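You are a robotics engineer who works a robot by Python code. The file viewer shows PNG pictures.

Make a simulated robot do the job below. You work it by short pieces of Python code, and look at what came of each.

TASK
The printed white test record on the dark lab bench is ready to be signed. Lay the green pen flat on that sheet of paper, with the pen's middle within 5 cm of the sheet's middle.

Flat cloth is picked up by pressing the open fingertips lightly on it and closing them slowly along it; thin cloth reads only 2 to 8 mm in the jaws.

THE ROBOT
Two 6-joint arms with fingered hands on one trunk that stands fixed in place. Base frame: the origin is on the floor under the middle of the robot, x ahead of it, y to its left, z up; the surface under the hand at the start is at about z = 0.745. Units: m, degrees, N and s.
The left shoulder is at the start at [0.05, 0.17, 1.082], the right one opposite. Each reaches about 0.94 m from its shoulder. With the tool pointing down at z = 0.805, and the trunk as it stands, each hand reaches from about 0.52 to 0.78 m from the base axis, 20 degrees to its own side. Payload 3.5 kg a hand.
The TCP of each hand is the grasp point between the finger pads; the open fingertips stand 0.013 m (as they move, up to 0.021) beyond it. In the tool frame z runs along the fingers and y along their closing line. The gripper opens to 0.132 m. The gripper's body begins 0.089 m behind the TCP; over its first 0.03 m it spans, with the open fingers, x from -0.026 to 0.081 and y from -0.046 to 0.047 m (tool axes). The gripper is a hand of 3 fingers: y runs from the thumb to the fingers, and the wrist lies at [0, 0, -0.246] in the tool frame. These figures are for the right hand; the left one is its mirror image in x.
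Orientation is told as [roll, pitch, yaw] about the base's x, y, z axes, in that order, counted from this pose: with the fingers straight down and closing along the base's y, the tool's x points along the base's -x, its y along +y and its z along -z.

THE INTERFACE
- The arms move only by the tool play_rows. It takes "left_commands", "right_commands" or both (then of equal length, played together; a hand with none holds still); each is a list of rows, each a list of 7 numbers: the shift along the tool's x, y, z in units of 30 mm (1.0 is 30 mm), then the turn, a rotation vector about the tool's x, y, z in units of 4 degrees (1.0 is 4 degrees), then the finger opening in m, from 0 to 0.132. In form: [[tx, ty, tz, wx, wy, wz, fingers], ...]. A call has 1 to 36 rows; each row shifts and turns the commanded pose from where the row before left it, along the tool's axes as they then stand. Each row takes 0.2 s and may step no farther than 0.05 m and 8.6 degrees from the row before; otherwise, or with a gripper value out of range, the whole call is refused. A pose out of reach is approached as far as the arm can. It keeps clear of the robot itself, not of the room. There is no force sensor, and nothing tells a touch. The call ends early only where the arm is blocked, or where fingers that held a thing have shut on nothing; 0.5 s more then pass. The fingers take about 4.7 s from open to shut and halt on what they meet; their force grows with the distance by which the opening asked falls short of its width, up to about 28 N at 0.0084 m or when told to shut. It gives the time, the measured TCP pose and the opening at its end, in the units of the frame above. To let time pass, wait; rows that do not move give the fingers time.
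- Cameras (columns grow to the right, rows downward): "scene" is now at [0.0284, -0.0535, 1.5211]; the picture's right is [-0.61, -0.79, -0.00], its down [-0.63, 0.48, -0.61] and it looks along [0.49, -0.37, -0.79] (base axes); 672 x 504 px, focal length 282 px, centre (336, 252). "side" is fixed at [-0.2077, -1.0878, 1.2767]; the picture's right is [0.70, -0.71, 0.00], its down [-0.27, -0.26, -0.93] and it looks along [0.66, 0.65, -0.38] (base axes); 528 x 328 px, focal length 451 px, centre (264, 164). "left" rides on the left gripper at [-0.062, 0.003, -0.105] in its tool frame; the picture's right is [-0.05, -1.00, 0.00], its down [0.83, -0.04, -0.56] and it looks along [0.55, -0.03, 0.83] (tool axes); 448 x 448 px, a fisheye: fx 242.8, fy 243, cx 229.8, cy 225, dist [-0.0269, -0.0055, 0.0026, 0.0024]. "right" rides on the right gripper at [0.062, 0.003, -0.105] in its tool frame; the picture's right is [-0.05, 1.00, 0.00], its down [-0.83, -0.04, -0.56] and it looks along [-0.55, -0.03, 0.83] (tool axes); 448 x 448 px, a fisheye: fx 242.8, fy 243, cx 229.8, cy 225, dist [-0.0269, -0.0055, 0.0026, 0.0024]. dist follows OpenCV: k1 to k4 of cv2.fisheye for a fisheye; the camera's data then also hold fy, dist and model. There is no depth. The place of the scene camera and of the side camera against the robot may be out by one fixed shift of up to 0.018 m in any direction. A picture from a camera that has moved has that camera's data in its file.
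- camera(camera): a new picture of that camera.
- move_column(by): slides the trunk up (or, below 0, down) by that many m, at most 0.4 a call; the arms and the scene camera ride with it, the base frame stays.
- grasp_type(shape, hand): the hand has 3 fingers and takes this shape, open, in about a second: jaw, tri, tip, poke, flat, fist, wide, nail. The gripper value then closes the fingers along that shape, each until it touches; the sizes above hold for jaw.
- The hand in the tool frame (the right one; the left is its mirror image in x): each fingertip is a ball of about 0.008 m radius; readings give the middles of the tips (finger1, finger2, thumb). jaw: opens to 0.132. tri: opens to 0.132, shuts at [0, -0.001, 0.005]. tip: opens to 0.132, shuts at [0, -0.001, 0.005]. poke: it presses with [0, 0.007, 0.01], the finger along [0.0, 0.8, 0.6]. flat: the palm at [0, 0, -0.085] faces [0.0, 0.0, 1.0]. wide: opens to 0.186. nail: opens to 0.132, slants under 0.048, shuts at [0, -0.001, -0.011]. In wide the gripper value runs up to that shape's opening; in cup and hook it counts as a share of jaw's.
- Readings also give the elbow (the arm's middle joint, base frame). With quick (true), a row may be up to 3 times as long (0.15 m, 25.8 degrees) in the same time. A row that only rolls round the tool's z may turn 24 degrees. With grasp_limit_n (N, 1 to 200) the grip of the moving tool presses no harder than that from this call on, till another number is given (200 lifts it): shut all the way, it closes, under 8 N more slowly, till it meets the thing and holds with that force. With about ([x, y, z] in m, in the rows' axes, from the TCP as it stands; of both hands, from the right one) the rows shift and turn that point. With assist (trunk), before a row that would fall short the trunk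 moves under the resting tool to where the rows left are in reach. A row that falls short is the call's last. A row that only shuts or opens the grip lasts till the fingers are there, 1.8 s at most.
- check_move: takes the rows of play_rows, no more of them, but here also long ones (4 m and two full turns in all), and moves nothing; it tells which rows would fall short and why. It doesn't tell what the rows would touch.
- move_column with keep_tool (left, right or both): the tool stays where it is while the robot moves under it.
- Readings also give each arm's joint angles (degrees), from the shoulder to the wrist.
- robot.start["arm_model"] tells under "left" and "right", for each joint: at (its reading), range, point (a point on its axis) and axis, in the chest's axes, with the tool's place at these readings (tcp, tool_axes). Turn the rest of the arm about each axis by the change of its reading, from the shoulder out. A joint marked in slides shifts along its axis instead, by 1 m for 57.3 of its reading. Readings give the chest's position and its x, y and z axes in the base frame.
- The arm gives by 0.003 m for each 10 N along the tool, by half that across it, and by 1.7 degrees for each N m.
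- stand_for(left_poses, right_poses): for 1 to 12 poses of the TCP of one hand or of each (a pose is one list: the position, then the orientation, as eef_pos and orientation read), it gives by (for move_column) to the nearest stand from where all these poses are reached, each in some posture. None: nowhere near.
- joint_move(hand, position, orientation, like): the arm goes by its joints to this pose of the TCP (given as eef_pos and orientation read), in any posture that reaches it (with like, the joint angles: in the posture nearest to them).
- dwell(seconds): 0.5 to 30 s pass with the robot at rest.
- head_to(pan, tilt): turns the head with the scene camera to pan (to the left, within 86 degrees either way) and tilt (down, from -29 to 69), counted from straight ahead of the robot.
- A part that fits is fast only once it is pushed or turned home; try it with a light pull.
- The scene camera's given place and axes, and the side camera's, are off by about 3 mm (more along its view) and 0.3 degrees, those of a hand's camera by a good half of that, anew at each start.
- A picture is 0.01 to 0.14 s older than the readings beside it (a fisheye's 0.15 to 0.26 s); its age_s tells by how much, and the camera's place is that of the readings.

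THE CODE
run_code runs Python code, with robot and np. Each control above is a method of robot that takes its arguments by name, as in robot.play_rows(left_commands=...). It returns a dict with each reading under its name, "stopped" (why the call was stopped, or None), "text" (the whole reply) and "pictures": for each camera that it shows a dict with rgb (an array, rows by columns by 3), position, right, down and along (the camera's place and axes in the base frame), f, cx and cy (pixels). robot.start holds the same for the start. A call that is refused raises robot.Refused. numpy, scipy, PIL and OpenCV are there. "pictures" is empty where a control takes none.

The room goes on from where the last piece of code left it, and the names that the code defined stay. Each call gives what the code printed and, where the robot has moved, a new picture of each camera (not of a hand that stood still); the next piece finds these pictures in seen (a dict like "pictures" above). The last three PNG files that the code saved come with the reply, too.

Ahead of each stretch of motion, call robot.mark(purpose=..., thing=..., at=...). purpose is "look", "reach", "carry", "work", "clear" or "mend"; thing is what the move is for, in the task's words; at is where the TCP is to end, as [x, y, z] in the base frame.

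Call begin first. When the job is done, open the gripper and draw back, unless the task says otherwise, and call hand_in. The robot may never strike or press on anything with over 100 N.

Request:
begin()

```text
The code runs in /workdir/runs/start0.
t: 0.0
left_eef_pos: [0.6674, -0.041, 0.935]
left_orientation: [0.0, 0.0, -0.1]
left_grip_width: 0.1316
left_shape: jaw
left_fingertips: [[-0.0112, 0.0738, 0.0057], [0.0125, 0.0744, 0.0054], [0.0007, -0.0753, 0.0042]]
left_joint angles: [-18.9, 98.8, 0.0, 13.8, 0.0, -98.8, 108.9]
left_elbow: [0.5755, -0.0088, 1.1699]
right_eef_pos: [0.4032, -0.5591, 0.9165]
right_orientation: [-0.1, 0.1, 0.0]
right_grip_width: 0.1319
right_shape: jaw
right_fingertips: [[0.0114, 0.0747, 0.0055], [-0.0123, 0.0742, 0.0046], [0.0009, -0.0744, 0.0045]]
right_joint angles: [47.8, 99.0, 0.0, 6.4, 0.0, -99.0, -137.8]
right_elbow: [0.338, -0.4857, 1.1479]
trunk travel left (down, up): [-0.567, 0.143]
chest position: [0.0008, -0.0011, 1.0813]
chest axes: [[1.0, 0.0002, -0.0001], [-0.0002, 1.0, 0.0007], [0.0001, -0.0007, 1.0]]
head pan, tilt: [-37.6, 52.1]
at 0 s; pictures: scene, right, left, side
```

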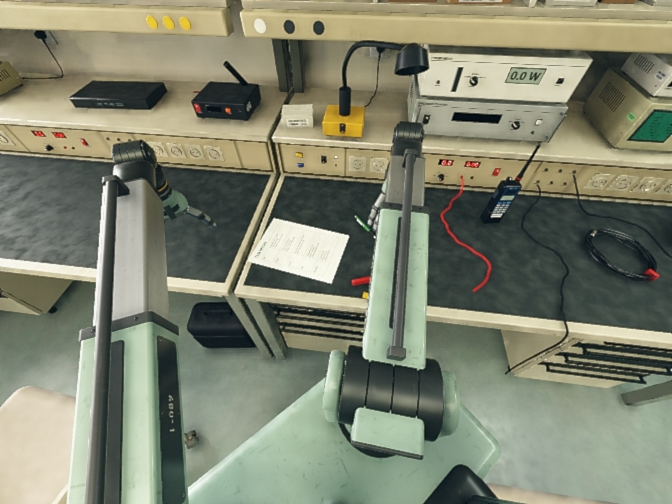

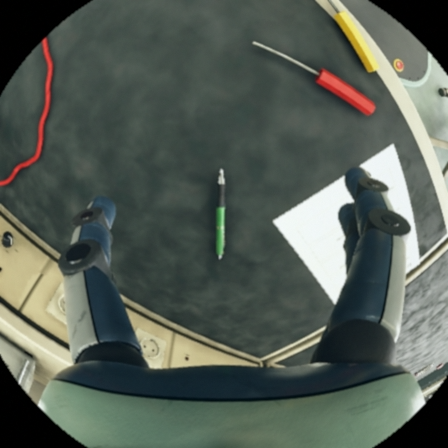

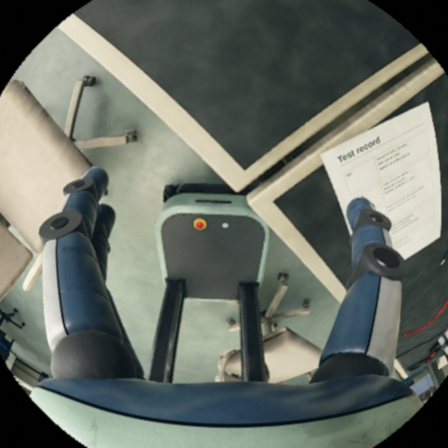

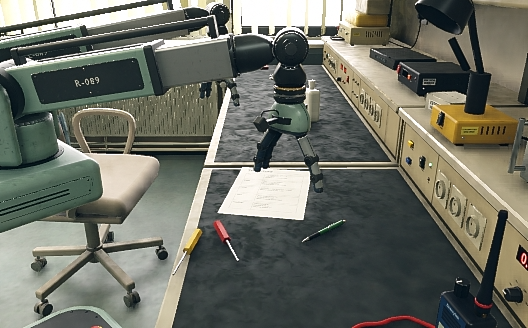

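```python
from PIL import Image
import cv2
S=robot.start
print(S.keys())
P=S['pictures']
for k,v in P.items():
    print(k,{a:b for a,b in v.items() if a!='rgb'})
def crop(p,box,s,name):
    im=Image.fromarray(p['rgb']).crop(box); im=im.resize((im.width*s,im.height*s),Image.BICUBIC); im.save(name)
crop(P['right'],(180,150,280,280),8,'a.png')
crop(P['side'],(200,150,380,270),6,'b.png')
crop(P['scene'],(230,190,400,310),6,'c.png')
```

```text
dict_keys(['stopped', 'text', 't', 'left_eef_pos', 'left_orientation', 'left_grip_width', 'left_shape', 'left_fingertips', 'left_joint angles', 'left_elbow', 'right_eef_pos', 'right_orientation', 'right_grip_width', 'right_shape', 'right_fingertips', 'right_joint angles', 'right_elbow', 'trunk travel left (down, up)', 'chest position', 'chest axes', 'head pan, tilt', 'pictures', 'arm_model'])
scene {'position': array([ 0.0284, -0.0535,  1.5211]), 'right': array([-6.097e-01, -7.926e-01, -5.000e-04]), 'down': array([-0.6257,  0.4817, -0.6136]), 'along': array([ 0.4866, -0.3738, -0.7896]), 'f': 282.3, 'cx': 336.0, 'cy': 252.0, 'age_s': 0.033}
right {'position': array([ 0.3424, -0.5564,  1.0225]), 'right': array([5.100e-02, 9.987e-01, 3.000e-04]), 'down': array([ 0.8311, -0.0426,  0.5545]), 'along': array([ 0.5538, -0.028 , -0.8322]), 'f': 242.8, 'cx': 229.8, 'cy': 225.0, 'fy': 243.0, 'dist': array([-0.0269, -0.0055,  0.0026,  0.0024]), 'model': 'fisheye', 'age_s': 0.183}
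left {'position': array([ 0.7312, -0.0366,  1.0398]), 'right': array([ 0.0533, -0.9985, -0.001 ]), 'down': array([-0.8305, -0.0449,  0.5551]), 'along': array([-0.5544, -0.0288, -0.8318]), 'f': 242.8, 'cx': 229.8, 'cy': 225.0, 'fy': 243.0, 'dist': array([-0.0269, -0.0055,  0.0026,  0.0024]), 'model': 'fisheye', 'age_s': 0.215}
side {'position': array([-0.2077, -1.0878,  1.2767]), 'right': array([ 0.7022, -0.7119,  0.    ]), 'down': array([-0.2679, -0.2642, -0.9265]), 'along': array([ 0.6596,  0.6506, -0.3763]), 'f': 450.6, 'cx': 264.0, 'cy': 164.0, 'age_s': 0.041}
at 0 s; pictures: a.png, b.png, c.png
```

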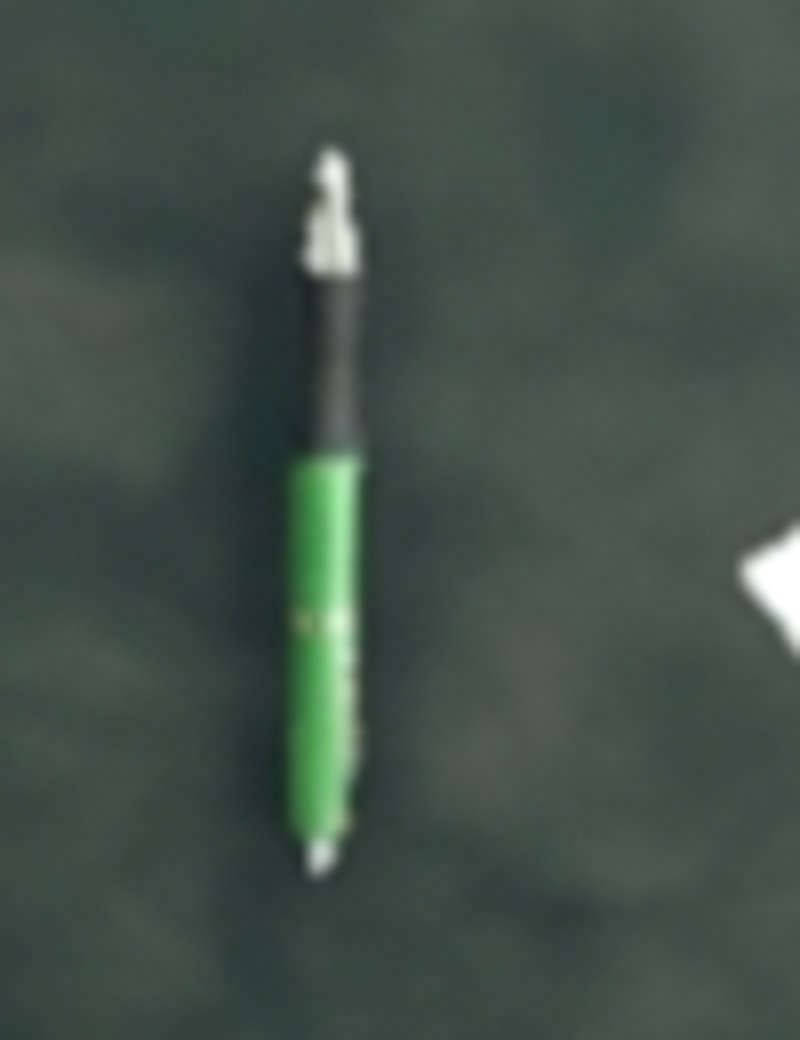

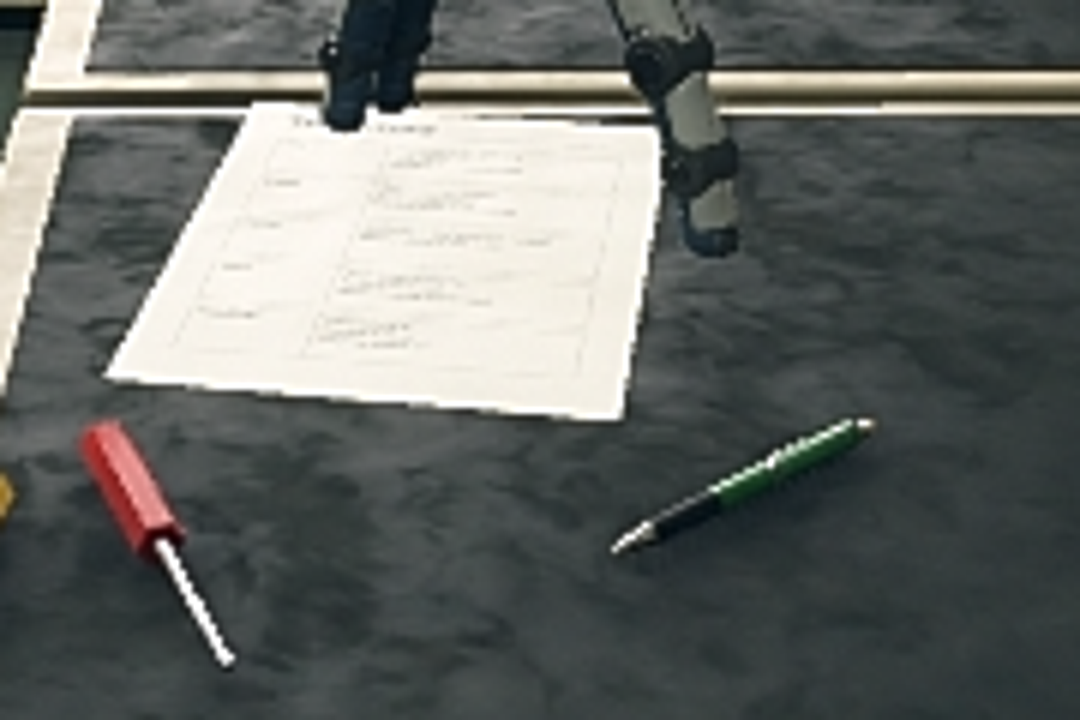

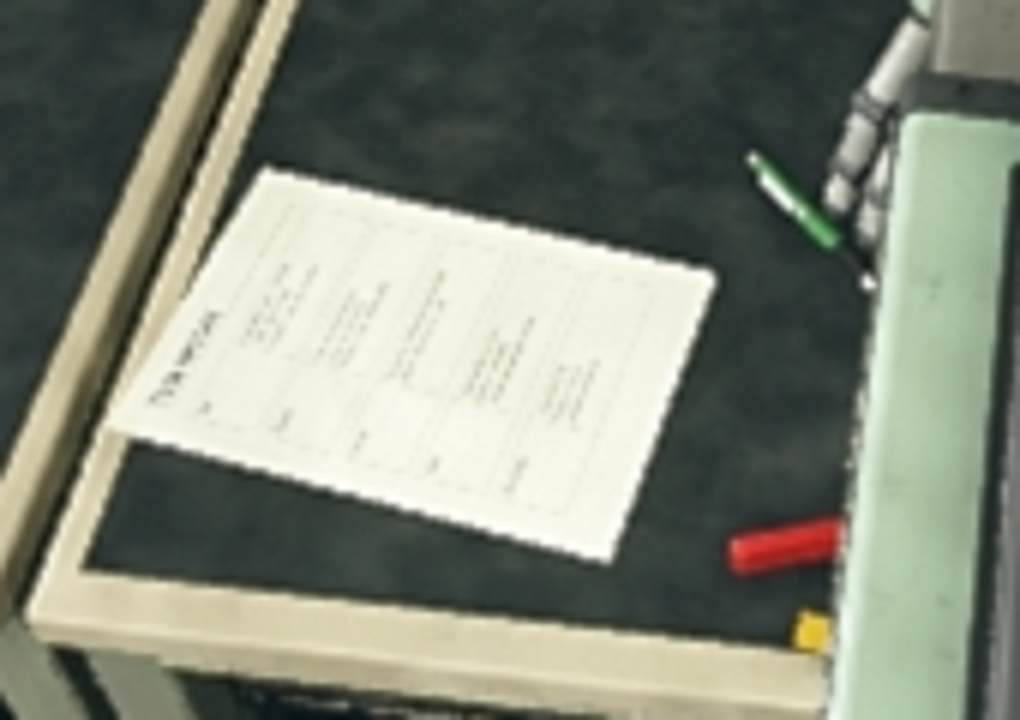

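```python
def ray(p,u,v):
    if p.get('model')=='fisheye':
        K=np.array([[p['f'],0,p['cx']],[0,p['fy'],p['cy']],[0,0,1.]])
        x,y=cv2.fisheye.undistortPoints(np.array([[[u,v]]],float),K,np.array(p['dist'],float))[0,0]
    else:
        x,y=(u-p['cx'])/p['f'],(v-p['cy'])/p['f']
    d=x*p['right']+y*p['down']+p['along']
    return np.array(p['position']),d/np.linalg.norm(d)
def onz(p,u,v,z):
    o,d=ray(p,u,v); return o+d*(z-o[2])/d[2]
def tri(rs):
    A=0;b=0
    for o,d in rs:
        M=np.eye(3)-np.outer(d,d);A=A+M;b=b+M@o
    x=np.linalg.solve(A,b)
    return x,[np.linalg.norm(np.cross(x-o,d)) for o,d in rs]
np.set_printoptions(precision=4,suppress=True)
R=lambda x,y:(180+x/8-.5,150+y/8-.5)
Sd=lambda x,y:(200+x/6-.5,150+y/6-.5)
Sc=lambda x,y:(230+x/6-.5,190+y/6-.5)
pts={'tip':{'right':R(331,147),'side':Sd(612,551)},
'end':{'right':R(319,878),'side':Sd(875,423),'scene':Sc(749,154)},
'join':{'right':R(328,458),'side':Sd(719,499),'scene':Sc(833,245)},
'c1':{'right':R(738,570),'side':Sd(622,419),'scene':Sc(718,273)},
'c2':{'right':(393.5,144),'side':Sd(104,377),'scene':Sc(611,563)},
'c3':{'side':Sd(253,102),'scene':Sc(108,428),'left':(321,154)},
'c4':{'side':Sd(661,127),'scene':Sc(266,168),'left':(429,102)}}
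for n,q in pts.items():
    print(n,tri([ray(P[c],*uv) for c,uv in q.items()]))
    for c,uv in q.items(): print('   ',c,onz(P[c],*uv,0.745 if n[0]=='c' else 0.75))
```

```text
tip (array([ 0.4334, -0.5696,  0.768 ]), [np.float64(0.0022202250718698956), np.float64(0.002220225071869972)])
    right [ 0.4419 -0.572   0.75  ]
    side [ 0.4536 -0.5506  0.75  ]
end (array([ 0.5853, -0.5774,  0.7598]), [np.float64(0.009505148149809331), np.float64(0.004120876653602868), np.float64(0.008821556886860928)])
    right [ 0.5846 -0.5843  0.75  ]
    side [ 0.5994 -0.5634  0.75  ]
    scene [ 0.6029 -0.5839  0.75  ]
join (array([ 0.4962, -0.5694,  0.7605]), [np.float64(0.008712801960149228), np.float64(0.0030597007555216945), np.float64(0.008132984441748295)])
    right [ 0.495  -0.5761  0.75  ]
    side [ 0.5099 -0.5556  0.75  ]
    scene [ 0.5111 -0.5743  0.75  ]
c1 (array([ 0.5237, -0.502 ,  0.7556]), [np.float64(0.009519344703859916), np.float64(0.004817196533916702), np.float64(0.00815794390169064)])
    right [ 0.523  -0.5079  0.745 ]
    side [ 0.5385 -0.4843  0.745 ]
    scene [ 0.5397 -0.507   0.745 ]
c2 (array([ 0.4064, -0.3298,  0.7517]), [np.float64(0.008762736318281436), np.float64(0.007501833819741232), np.float64(0.004862171970169705)])
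    right [ 0.4058 -0.3356  0.745 ]
    side [ 0.4153 -0.309   0.745 ]
    scene [ 0.415  -0.3315  0.745 ]
c3 (array([ 0.6509, -0.155 ,  0.7547]), [np.float64(0.006736361364680535), np.float64(0.0030619065398267164), np.float64(0.0047787317356217125)])
    side [ 0.6611 -0.1338  0.745 ]
    scene [ 0.6601 -0.1593  0.745 ]
    left [ 0.653  -0.1604  0.745 ]
c4 (array([ 0.7685, -0.3232,  0.7578]), [np.float64(0.0062214241692023714), np.float64(0.0061222231726553895), np.float64(0.0029946185317503288)])
    side [ 0.7832 -0.3045  0.745 ]
    scene [ 0.7859 -0.3339  0.745 ]
    left [ 0.7728 -0.3341  0.745 ]
at 0 s; pictures: none, as the robot has not moved
```

```python
from scipy.spatial.transform import Rotation as Ro, Slerp
R0=np.diag([-1.,1,-1])
def Rof(o): return Ro.from_euler('xyz',o,degrees=True).as_matrix()@R0
def rows_from(p0,Rm,poses):
    rows=[];p=np.array(p0,float)
    for q,Q,g in poses:
        d=Rm.T@(np.array(q)-p)/0.03
        w=Ro.from_matrix(Rm.T@Q).as_rotvec(degrees=True)/4
        rows.append([*map(float,d),*map(float,w),float(g)]);p=np.array(q,float);Rm=Q
    return rows
def line(p0,o0,p1,o1,n,g):
    sl=Slerp([0,1],Ro.from_matrix([Rof(o0),Rof(o1)]))
    out=[]
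    for i in range(1,n+1):
        s=i/n; s=s*s*(3-2*s)
        out.append((np.array(p0)+(np.array(p1)-np.array(p0))*s,sl(s).as_matrix(),g))
    return out
st=S
def show(r):
    for k in ['stopped','t','right_eef_pos','right_orientation','right_grip_width','right_shape','right_fingertips','right_joint angles','chest position']: print(k,r.get(k))
    Rm=Rof(r['right_orientation'])
    print('tips',np.array(r['right_eef_pos'])+np.array(r['right_fingertips'])@Rm.T)
way=[([.513,-.578,.80],Rof([0,0,-4.9]),.024),([.513,-.578,.742],Rof([0,0,-4.9]),.024),([.513,-.578,.81],Rof([0,0,-4.9]),.024),([.589,-.335,.81],Rof([0,0,-4.9]),.024),([.589,-.335,.742],Rof([0,0,-4.9]),.024),([.589,-.335,.90],Rof([0,0,-4.9]),.024)]
r=robot.check_move(right_commands=rows_from(st['right_eef_pos'],Rof(st['right_orientation']),way))
print(r['text'])
print(S['arm_model']['right'])
```

```text
every row is in reach
right fingertips at the last pose, as now bent (base frame): [[0.583, -0.26, 0.898], [0.607, -0.262, 0.898], [0.582, -0.41, 0.899]]
{'at': [47.79, 99.03, 0.0, 6.4, -0.01, -99.03, -137.81], 'range': [[-107.0, 107.0], [38.0, 138.0], [0.0, 0.0], [0.0, 16.0], [-164.0, 164.0], [-115.0, 115.0], [-172.0, 172.0]], 'point': [[0.0499, -0.1693, -0.1292], [0.0499, -0.1693, 0.0008], [0.2489, -0.3887, 0.0481], [0.3364, -0.4851, 0.0688], [0.3364, -0.4851, 0.0688], [0.4027, -0.5582, 0.0846], [0.4027, -0.5583, 0.0196]], 'axis': [[0.0001, -0.0007, -1.0], [-0.7407, -0.6718, 0.0004], [0.0, 0.0, 0.0], [0.6635, -0.7314, 0.1575], [0.6635, -0.7314, 0.1575], [-0.7407, -0.6718, 0.0005], [0.0, -0.0007, -1.0]], 'slides': [False, False, False, True, False, False, False], 'tcp': [0.4027, -0.5584, -0.1618], 'tool_axes': [[-1.0, -0.0002, 0.0], [-0.0002, 1.0, -0.0007], [0.0, -0.0007, -1.0]]}
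at 0 s; pictures: scene, side
```

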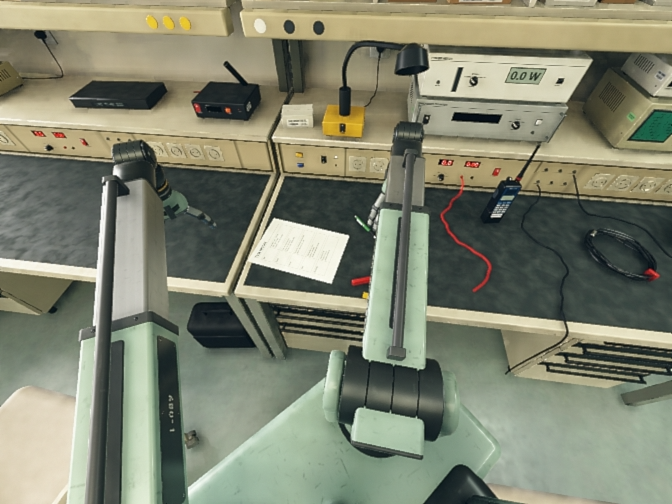

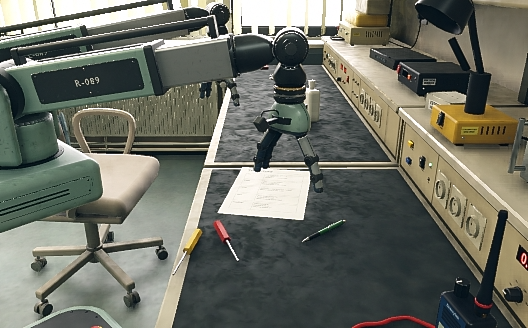

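```python
robot.mark(purpose="reach",thing="green pen",at=[0.513,-0.578,0.745])
st=robot.grasp_type(shape="nail",hand="right")
show(st)
def go(p1,o1,n,g,**kw):
    global st
    p0,o0=st['right_eef_pos'],st['right_orientation']
    st=robot.play_rows(right_commands=rows_from(p0,Rof(o0),line(p0,o0,p1,o1,n,g)),**kw)
    show(st)
go([.513,-.578,.79],[0,0,-4.9],16,0.023)
```

```text
stopped None
t 0.9
right_eef_pos [0.4032, -0.5588, 0.9165]
right_orientation [0.0, 0.1, 0.0]
right_grip_width 0.1319
right_shape nail
right_fingertips [[0.0114, 0.0747, 0.0055], [-0.0123, 0.0742, 0.0046], [0.0009, -0.0744, 0.0045]]
right_joint angles [47.8, 99.0, 0.0, 6.4, 0.0, -99.1, -137.8]
chest position [0.0008, -0.0011, 1.0813]
tips [[ 0.3918 -0.4841  0.911 ]
 [ 0.4155 -0.4846  0.9119]
 [ 0.4023 -0.6332  0.912 ]]
stopped None
t 5.0
right_eef_pos [0.5138, -0.579, 0.7906]
right_orientation [0.0, -0.1, -5.0]
right_grip_width 0.024
right_shape nail
right_fingertips [[0.0123, 0.0205, -0.0113], [-0.012, 0.02, -0.0106], [-0.0008, -0.0211, -0.0108]]
right_joint angles [41.4, 86.0, 0.0, 11.4, 0.1, -85.9, -126.4]
chest position [0.0009, -0.0012, 1.0813]
tips [[ 0.5033 -0.5575  0.8019]
 [ 0.5275 -0.5601  0.8012]
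 [ 0.5127 -0.6001  0.8014]]
at 5 s; pictures: scene, right, side
```

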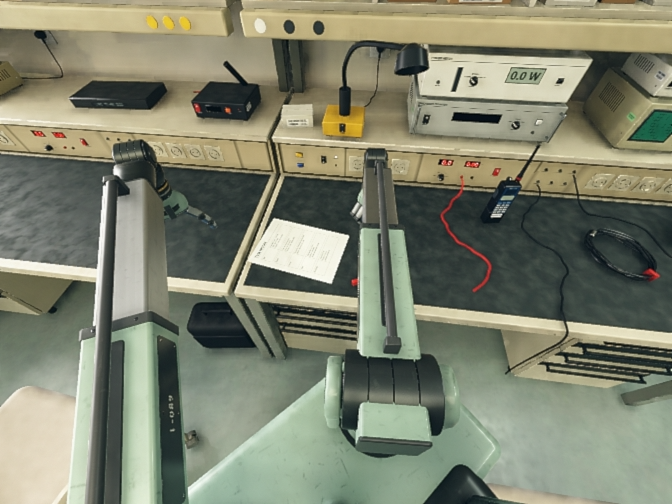

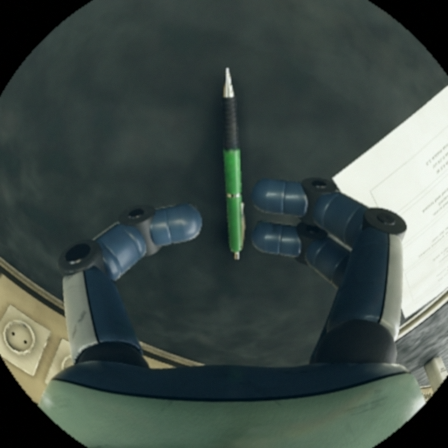

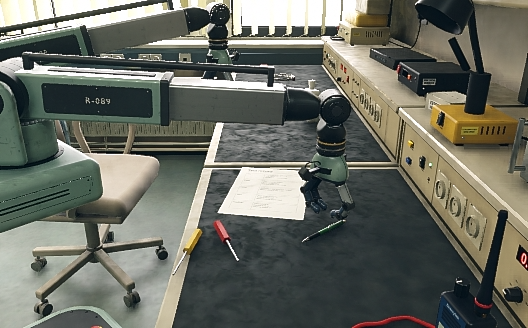

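```python
P2=dict(seen)
crop(P2['right'],(160,55,360,275),5,'a.png')
print({a:b for a,b in P2['right'].items() if a!='rgb'})
```

```text
{'position': array([ 0.4527, -0.5705,  0.8953]), 'right': array([0.1399, 0.9902, 0.0013]), 'down': array([ 0.8217, -0.1168,  0.5578]), 'along': array([ 0.5524, -0.077 , -0.8299]), 'f': 242.8, 'cx': 229.8, 'cy': 225.0, 'fy': 243.0, 'dist': array([-0.0269, -0.0055,  0.0026,  0.0024]), 'model': 'fisheye', 'age_s': 0.181}
at 5 s; pictures: a.png
```

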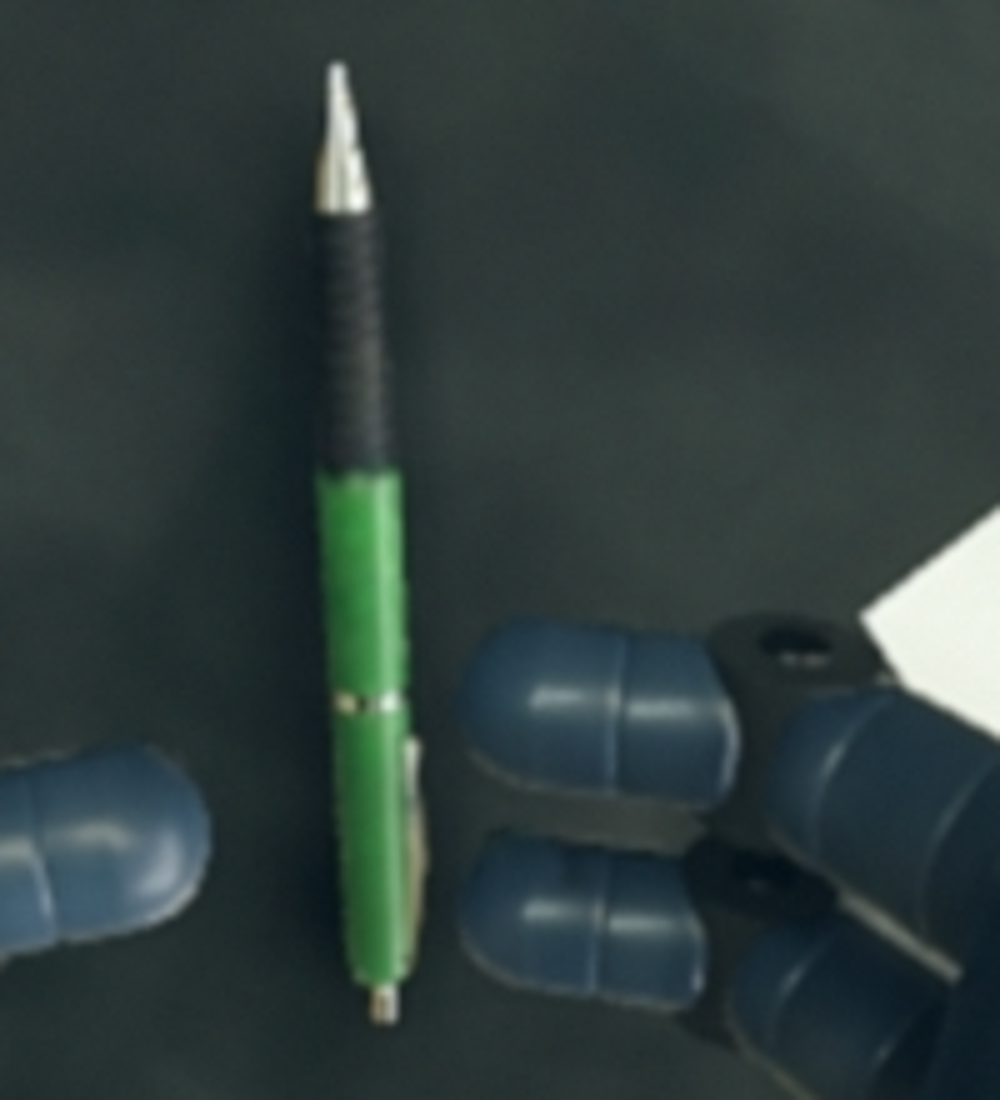

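```python
R2=lambda x,y:(160+x/5-.5,55+y/5-.5)
for n,a,b in [('tip',R(331,147),R2(337,62)),('cone',R(332,275),R2(344,212)),('join',R(328,458),R2(359,473)),('ring',R(324,622),R2(368,701)),('end',R(319,878),R2(386,1023)),('c1',R(738,570),R2(860,614))]:
    print(n,tri([ray(P['right'],*a),ray(P2['right'],*b)]),onz(P2['right'],*b,.7505))
print(onz(P2['right'],*R2(322,560),.7505)-onz(P2['right'],*R2(407,560),.7505), onz(P2['right'],*R2(412,738),.7505))
def proj(p,X):
    d=np.array(X)-p['position']; c=np.array([d@p['right'],d@p['down'],d@p['along']])
    if p.get('model')=='fisheye':
        K=np.array([[p['f'],0,p['cx']],[0,p['fy'],p['cy']],[0,0,1.]])
        return cv2.fisheye.distortPoints(np.array([[c[:2]/c[2]]]),K,np.array(p['dist'],float))[0,0]
    return c[:2]/c[2]*p['f']+[p['cx'],p['cy']]
for t in np.array(st['right_eef_pos'])+np.array(st['right_fingertips'])@Rof(st['right_orientation']).T:
    print((proj(P2['right'],t)+.5-[160,55])*5)
```

```text
tip (array([ 0.4426, -0.5713,  0.7483]), [np.float64(0.000766937615516599), np.float64(0.0007669376155165738)]) [ 0.4429 -0.5706  0.7505]
cone (array([ 0.461 , -0.5727,  0.7542]), [np.float64(0.00031922065785793777), np.float64(0.0003192206578578402)]) [ 0.4613 -0.5724  0.7505]
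join (array([ 0.4928, -0.5755,  0.7539]), [np.float64(0.00036090266351432315), np.float64(0.00036090266351444816)]) [ 0.4939 -0.5752  0.7505]
ring (array([ 0.522 , -0.5782,  0.7571]), [np.float64(0.00023258802749374807), np.float64(0.0002325880274936372)]) [ 0.5253 -0.5784  0.7505]
end (array([ 0.5464, -0.5798,  0.7918]), [np.float64(0.0008037712953690262), np.float64(0.0008037712953688591)]) [ 0.5824 -0.5831  0.7505]
c1 (array([ 0.5216, -0.5083,  0.7471]), [np.float64(1.7877202699114263e-05), np.float64(1.7877202699188704e-05)]) [ 0.52   -0.5097  0.7505]
[-0.0015 -0.0106  0.    ] [ 0.5317 -0.5732  0.7505]
[577.8983 714.9229]
[559.9971 931.0019]
[129.1389 856.8768]
at 5 s; pictures: none, as the robot has not moved
```

```python
robot.mark(purpose="reach",thing="green pen",at=[0.5125,-0.5762,0.7418])
go([.5125,-.5762,.7418],[0,0,-5.0],9,0.023)
```

```text
stopped None
t 7.2
right_eef_pos [0.5115, -0.5762, 0.7439]
right_orientation [0.0, 0.0, -5.0]
right_grip_width 0.024
right_shape nail
right_fingertips [[0.0123, 0.0205, -0.0113], [-0.012, 0.02, -0.0106], [-0.0008, -0.0211, -0.0108]]
right_joint angles [41.3, 81.7, 0.0, 11.5, 0.1, -81.6, -126.3]
chest position [0.0009, -0.0012, 1.0813]
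tips [[ 0.501  -0.5547  0.7552]
 [ 0.5252 -0.5573  0.7545]
 [ 0.5105 -0.5973  0.7547]]
at 7 s; pictures: scene, right, side
```

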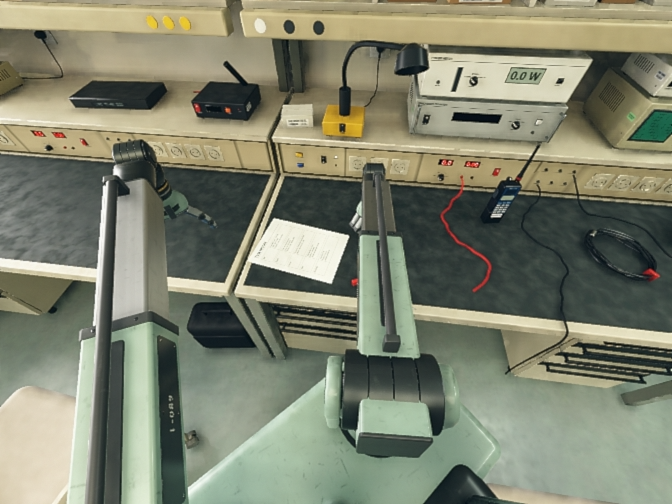

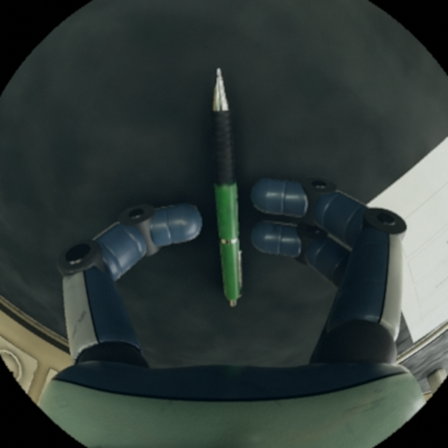

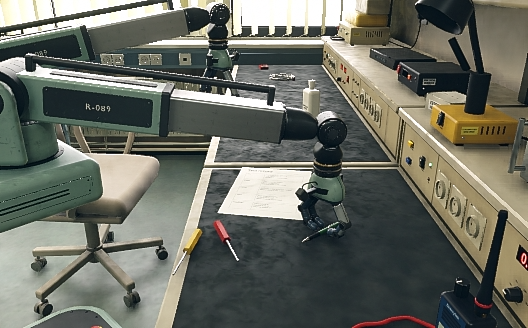

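```python
r=robot.camera(camera='right'); print(r['text'])
P3=r['pictures']
crop(P3['right'],(150,55,390,315),4,'a.png')
crop(seen['side'],(285,180,375,255),10,'b.png')
```

```text
taken
at 7 s; pictures: a.png, b.png
```

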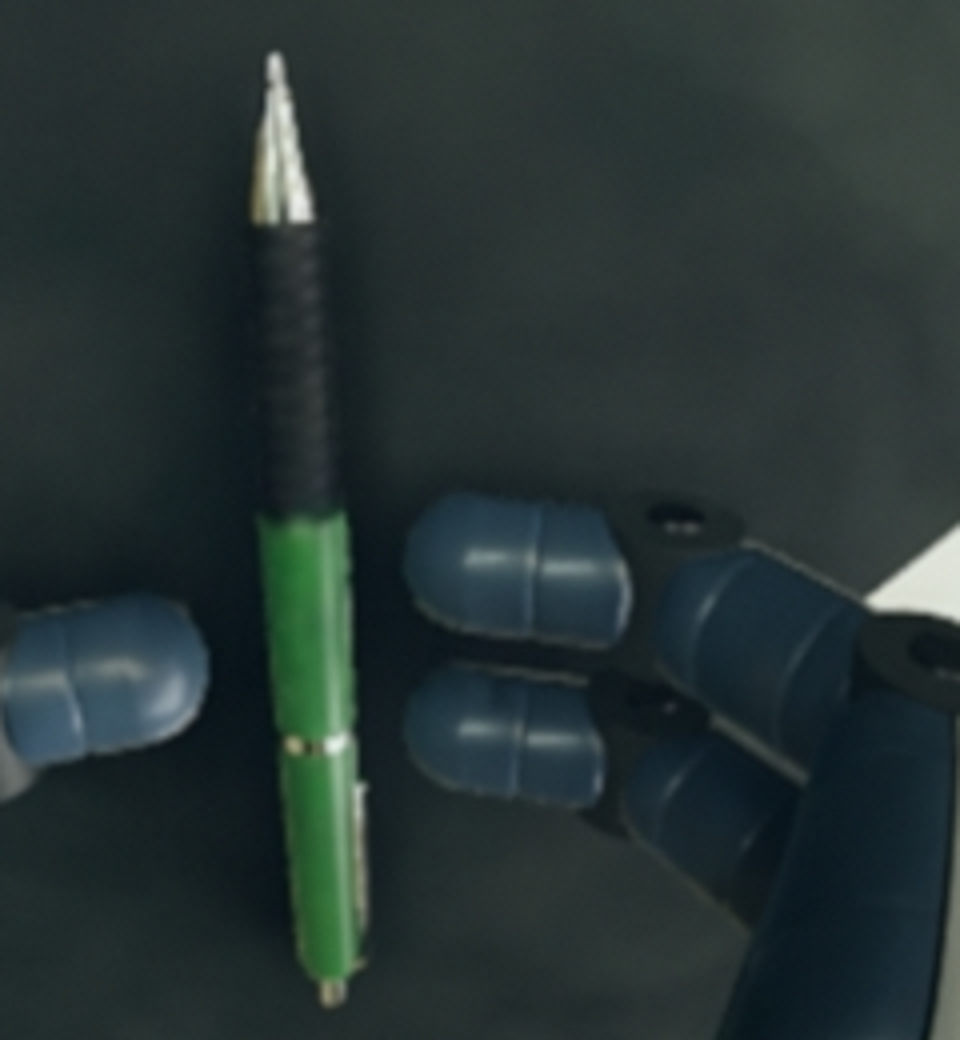

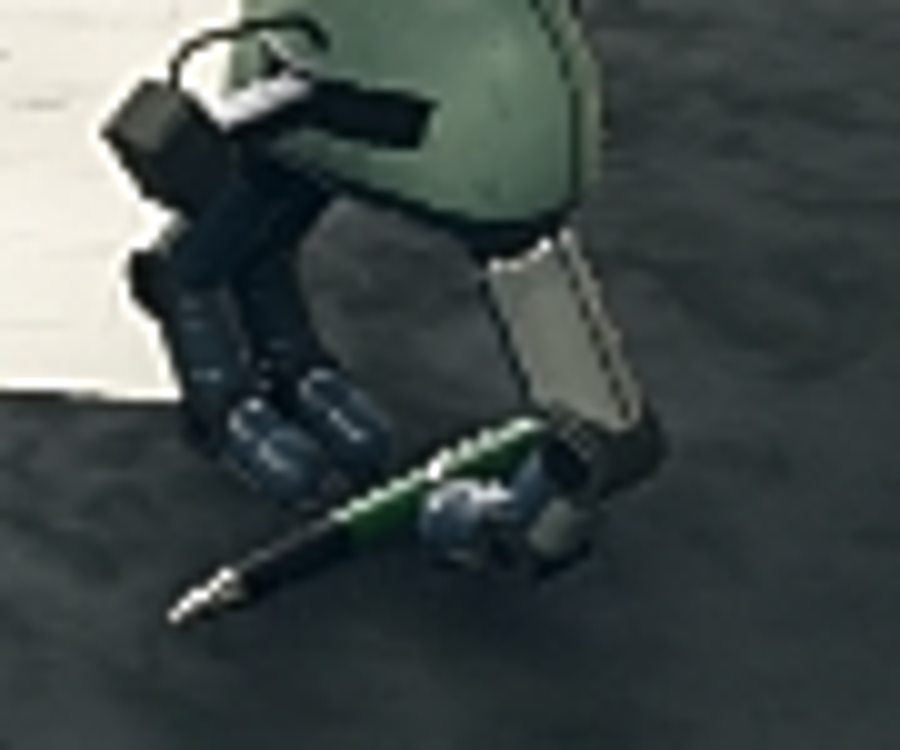

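```python
R3=lambda x,y:(150+x/4-.5,55+y/4-.5)
print(P3['right']['position'],seen['right']['position'])
for n,b,c in [('tip',R2(337,62),R3(274,52)),('cone',R2(344,212),R3(284,222)),('join',R2(359,473),R3(303,518)),('ring',R2(368,701),R3(315,744)),('end',R2(386,1023),R3(334,1005))]:
    print(n,tri([ray(P3['right'],*c),ray(P2['right'],*b)]),onz(P3['right'],*c,.7505))
```

```text
[ 0.4503 -0.5674  0.8479] [ 0.4503 -0.5674  0.8479]
tip (array([ 0.4432, -0.5706,  0.7519]), [np.float64(0.00022770424741607622), np.float64(0.00022770424741620093)]) [ 0.4433 -0.5707  0.7505]
cone (array([ 0.4616, -0.5725,  0.7443]), [np.float64(7.752486154502789e-05), np.float64(7.752486154489438e-05)]) [ 0.4609 -0.5723  0.7505]
join (array([ 0.4948, -0.5754,  0.7472]), [np.float64(5.910180629081157e-05), np.float64(5.910180629060339e-05)]) [ 0.4933 -0.5752  0.7505]
ring (array([ 0.5274, -0.5787,  0.7462]), [np.float64(7.654483999374812e-05), np.float64(7.654483999352177e-05)]) [ 0.5242 -0.5783  0.7505]
end (array([ 0.5908, -0.5842,  0.741 ]), [np.float64(0.0002768340148877652), np.float64(0.00027683401488779596)]) [ 0.5783 -0.5829  0.7505]
at 7 s; pictures: none, as the robot has not moved
```

```python
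robot.mark(purpose="reach",thing="green pen",at=[0.5115,-0.5762,0.742])
st=robot.play_rows(right_commands=[[0,0,0.002/0.03,0,0,0,0.023],[0,0,0,0,0,0,0.0]],grasp_limit_n=5)
show(st)
```

```text
stopped None
t 9.0
right_eef_pos [0.5109, -0.5747, 0.7415]
right_orientation [0.0, 0.0, -5.0]
right_grip_width 0.006
right_shape nail
right_fingertips [[0.0125, 0.0094, -0.0117], [-0.012, 0.0103, -0.0105], [0.0001, -0.0131, -0.0135]]
right_joint angles [41.3, 81.5, 0.0, 11.5, 0.1, -81.3, -126.3]
chest position [0.0009, -0.0011, 1.0813]
tips [[ 0.4993 -0.5642  0.7532]
 [ 0.5238 -0.5655  0.752 ]
 [ 0.5097 -0.5877  0.755 ]]
at 9 s; pictures: scene, right, side
```

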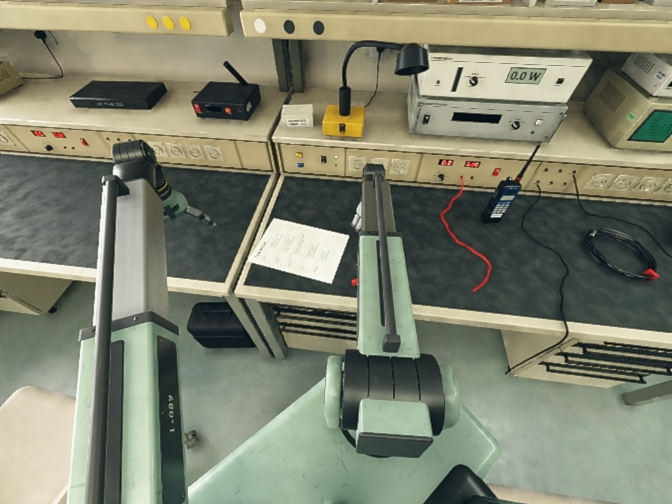

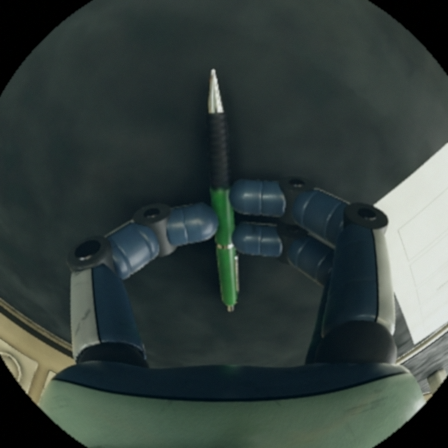

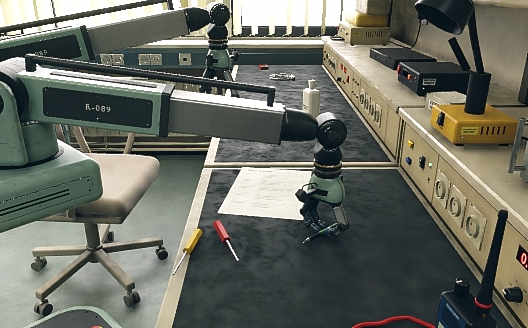

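```python
P4=dict(seen)
crop(P4['right'],(150,55,390,315),4,'a.png')
crop(P4['side'],(285,180,375,255),10,'b.png')
print(st['text'])
```

```text
t: 9.0
left_eef_pos: [0.6681, -0.0408, 0.9364]
left_orientation: [0.1, 0.0, -0.1]
left_grip_width: 0.1316
left_shape: jaw
left_fingertips: [[-0.0112, 0.0738, 0.0057], [0.0125, 0.0744, 0.0054], [0.0007, -0.0753, 0.0042]]
left_joint angles: [-18.9, 98.8, 0.0, 13.8, 0.0, -98.9, 108.9]
left_elbow: [0.5762, -0.0065, 1.1667]
right_eef_pos: [0.5109, -0.5747, 0.7415]
right_orientation: [0.0, 0.0, -5.0]
right_grip_width: 0.006
right_shape: nail
right_fingertips: [[0.0125, 0.0094, -0.0117], [-0.012, 0.0103, -0.0105], [0.0001, -0.0131, -0.0135]]
right_joint angles: [41.3, 81.5, 0.0, 11.5, 0.1, -81.3, -126.3]
right_elbow: [0.4365, -0.5101, 1.0065]
right joints allow a turn about the tool's z of: [290.0, -40.0]
trunk travel left (down, up): [-0.567, 0.143]
chest position: [0.0009, -0.0011, 1.0813]
chest axes: [[1.0, 0.0, -0.0002], [0.0, 1.0, 0.0007], [0.0002, -0.0007, 1.0]]
head pan, tilt: [-37.6, 52.1]
at 9 s; pictures: a.png, b.png
```

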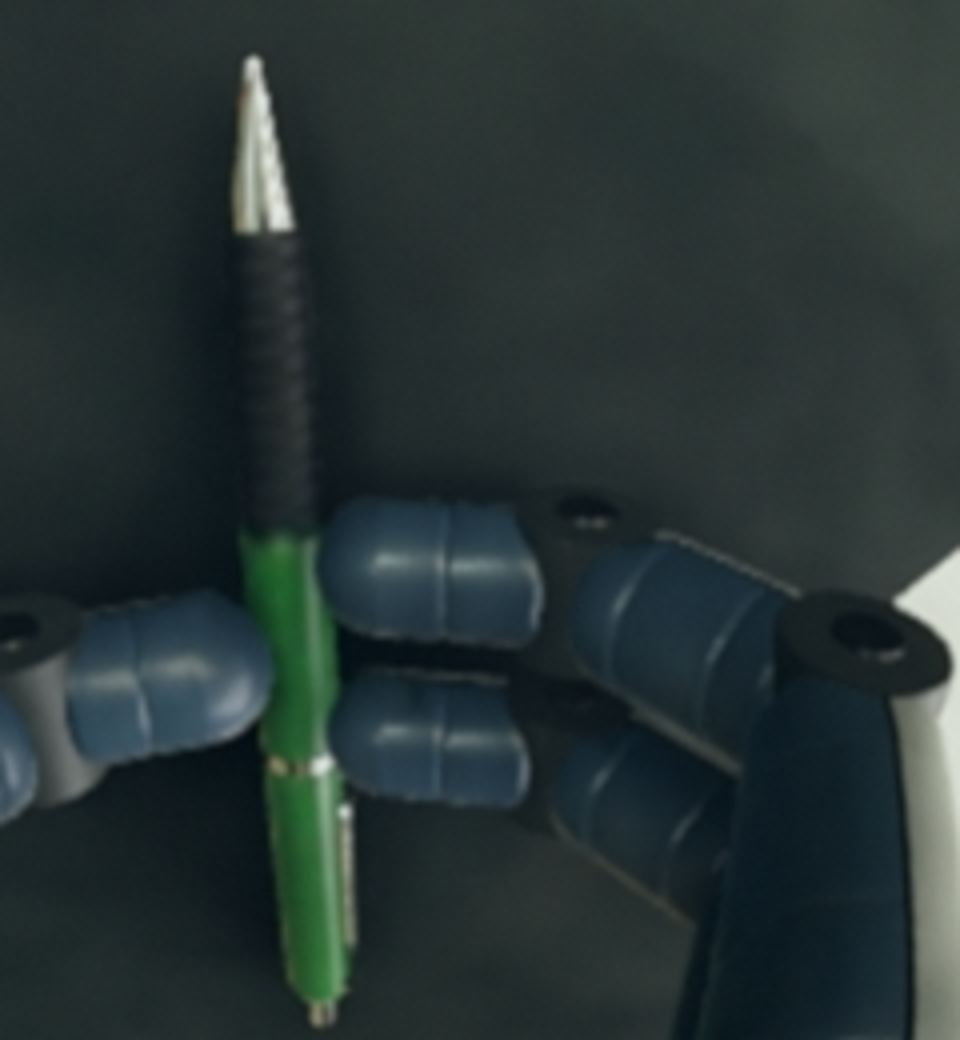

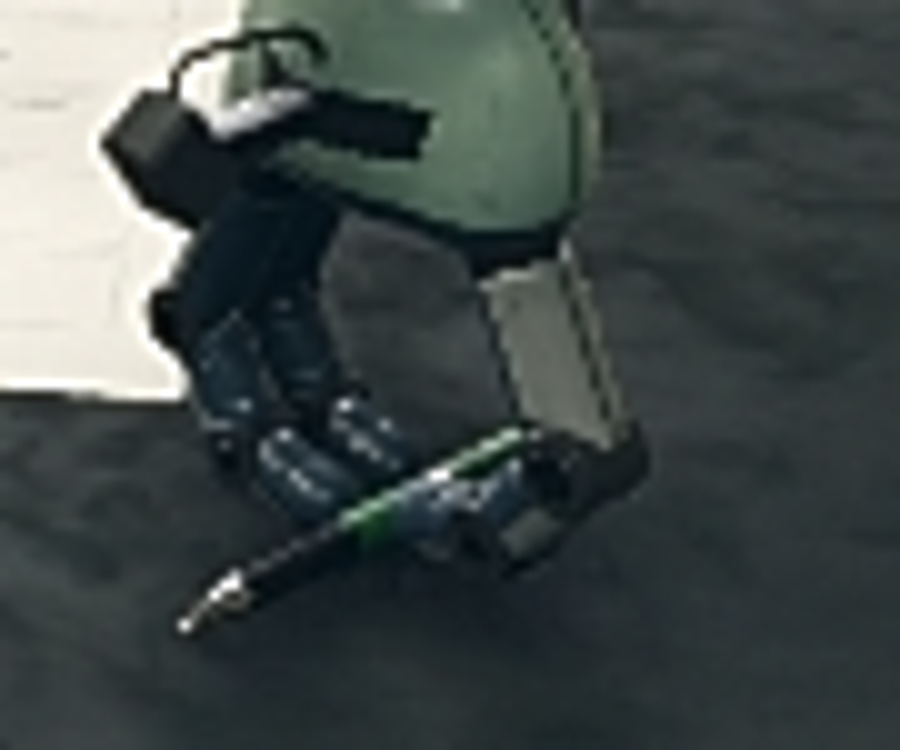

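```python
robot.mark(purpose="carry",thing="green pen",at=[0.511,-0.575,0.7735])
st=robot.play_rows(right_commands=[[0,0,-d/0.03,0,0,0,0.0] for d in (.004,.008,.008,.008,.004)])
show(st)
```

```text
stopped None
t 10.5
right_eef_pos [0.5107, -0.5752, 0.7716]
right_orientation [0.0, -0.1, -5.0]
right_grip_width 0.0053
right_shape nail
right_fingertips [[0.0125, 0.0094, -0.0117], [-0.0125, 0.0087, -0.0115], [0.0005, -0.0129, -0.012]]
right_joint angles [41.3, 84.2, 0.0, 11.2, 0.1, -84.1, -126.3]
chest position [0.0009, -0.0012, 1.0813]
tips [[ 0.499  -0.5647  0.7833]
 [ 0.5239 -0.5676  0.7831]
 [ 0.5091 -0.588   0.7836]]
at 11 s; pictures: scene, right, side
```

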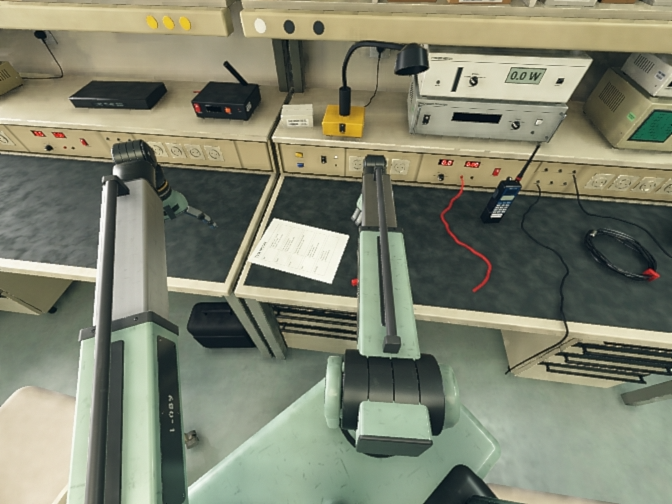

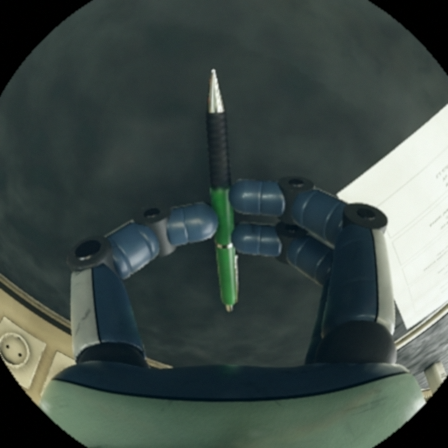

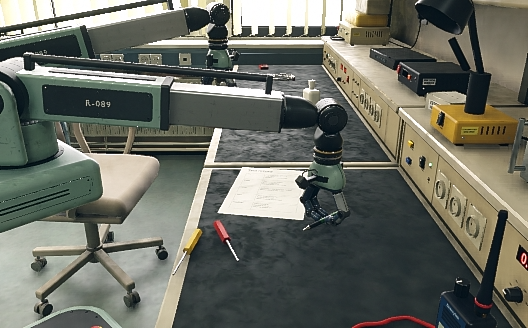

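```python
robot.mark(purpose="carry",thing="green pen",at=[0.588,-0.334,0.7425])
p0,o0=st['right_eef_pos'],st['right_orientation']
n=18
L=line(p0,o0,[.588,-.334,.757],[0,0,-5],n,0.0)
L=[(p+np.array([0,0,0.022*np.sin(np.pi*(i+1)/n)]),Q,g) for i,(p,Q,g) in enumerate(L)]
st=robot.play_rows(right_commands=rows_from(p0,Rof(o0),L))
show(st)
```

```text
stopped None
t 14.7
right_eef_pos [0.5884, -0.3329, 0.7589]
right_orientation [0.0, 0.0, -5.0]
right_grip_width 0.0053
right_shape nail
right_fingertips [[0.0125, 0.0094, -0.0117], [-0.0125, 0.0087, -0.0115], [0.0005, -0.0129, -0.012]]
right_joint angles [16.8, 82.3, 0.0, 8.4, 0.0, -82.1, -101.8]
chest position [0.001, -0.0009, 1.0813]
tips [[ 0.5768 -0.3224  0.7706]
 [ 0.6016 -0.3253  0.7704]
 [ 0.5868 -0.3457  0.7709]]
at 15 s; pictures: scene, right, side
```

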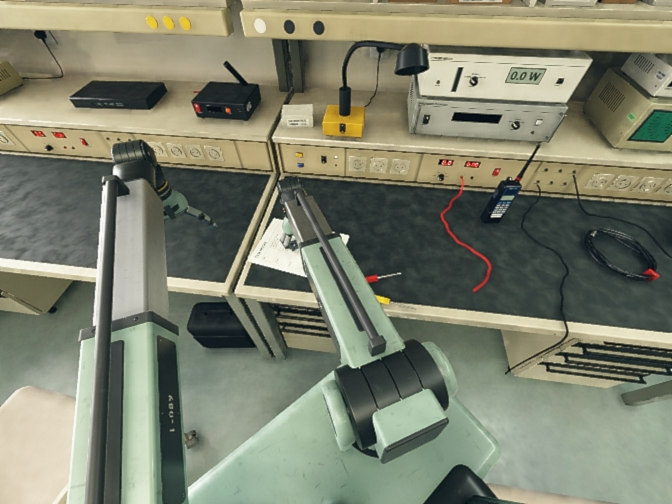

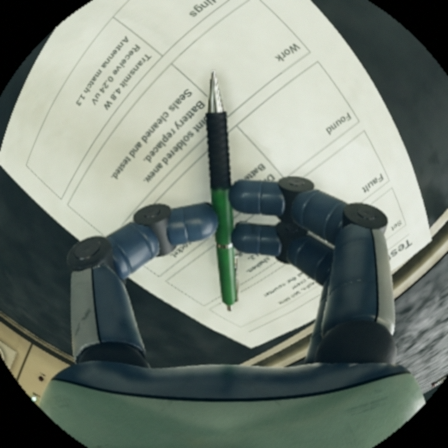

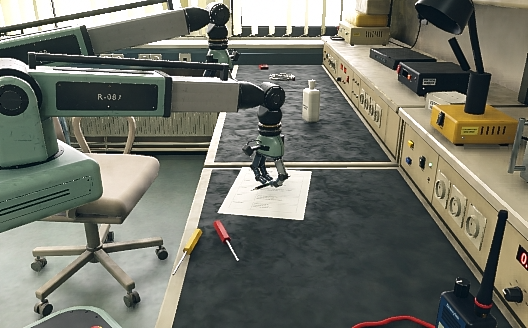

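```python
robot.mark(purpose="carry",thing="green pen",at=[0.5884,-0.333,0.7425])
go([.5884,-.333,.7425],[0,0,-5],6,0.0)
```

```text
stopped None
t 16.5
right_eef_pos [0.5883, -0.3341, 0.7433]
right_orientation [0.0, -0.1, -5.0]
right_grip_width 0.005
right_shape nail
right_fingertips [[0.0125, 0.0094, -0.0117], [-0.0119, 0.0082, -0.0101], [0.0005, -0.0129, -0.012]]
right_joint angles [16.9, 80.8, 0.0, 8.5, 0.0, -80.6, -101.8]
chest position [0.001, -0.0009, 1.0813]
tips [[ 0.5766 -0.3236  0.755 ]
 [ 0.6009 -0.327   0.7534]
 [ 0.5867 -0.3469  0.7553]]
at 16 s; pictures: scene, right, side
```

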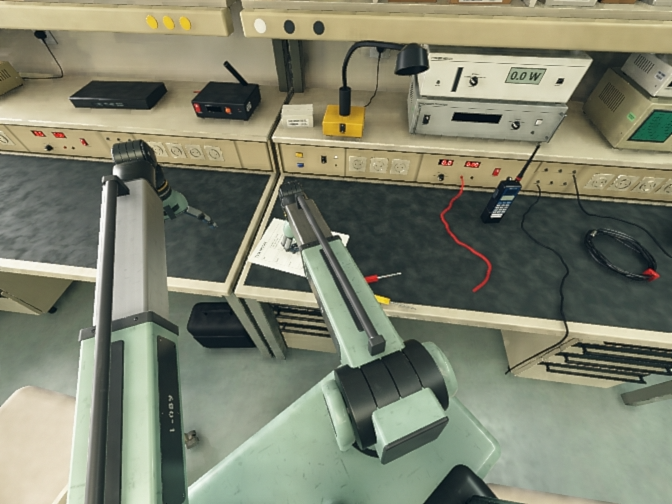

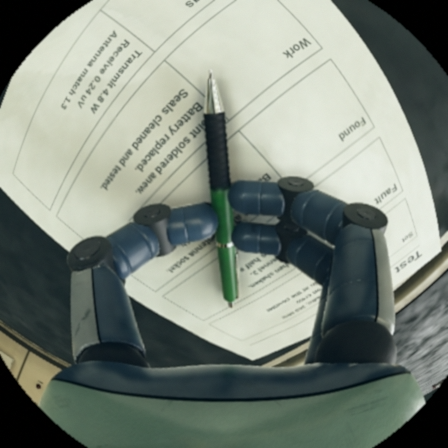

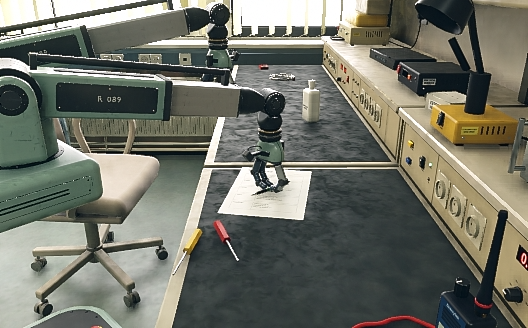

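```python
robot.mark(purpose="clear",thing="green pen",at=[0.5883,-0.334,0.90])
st=robot.play_rows(right_commands=[[0,0,0,0,0,0,0.026]])
show(st)
assert st['right_grip_width']>0.018
go([.5883,-.334,.90],[0,0,-5],11,0.04)
```

```text
stopped None
t 17.8
right_eef_pos [0.5883, -0.334, 0.7432]
right_orientation [0.0, -0.1, -5.0]
right_grip_width 0.0263
right_shape nail
right_fingertips [[0.0116, 0.0206, -0.011], [-0.0123, 0.0213, -0.0109], [-0.0004, -0.0236, -0.0117]]
right_joint angles [16.9, 80.8, 0.0, 8.5, 0.0, -80.6, -101.8]
chest position [0.001, -0.0009, 1.0813]
tips [[ 0.5785 -0.3125  0.7542]
 [ 0.6024 -0.3139  0.7541]
 [ 0.5866 -0.3575  0.7549]]
stopped None
t 20.8
right_eef_pos [0.5877, -0.3331, 0.9012]
right_orientation [0.3, 0.2, -4.9]
right_grip_width 0.038
right_shape nail
right_fingertips [[0.0124, 0.0286, -0.0105], [-0.0117, 0.0278, -0.0109], [0.0, -0.0291, -0.0115]]
right_joint angles [16.9, 96.8, 0.0, 8.4, 0.2, -97.0, -101.9]
chest position [0.001, -0.0009, 1.0813]
tips [[ 0.5778 -0.3036  0.9119]
 [ 0.6018 -0.3065  0.9122]
 [ 0.5852 -0.3622  0.9125]]
at 21 s; pictures: scene, right, side
```

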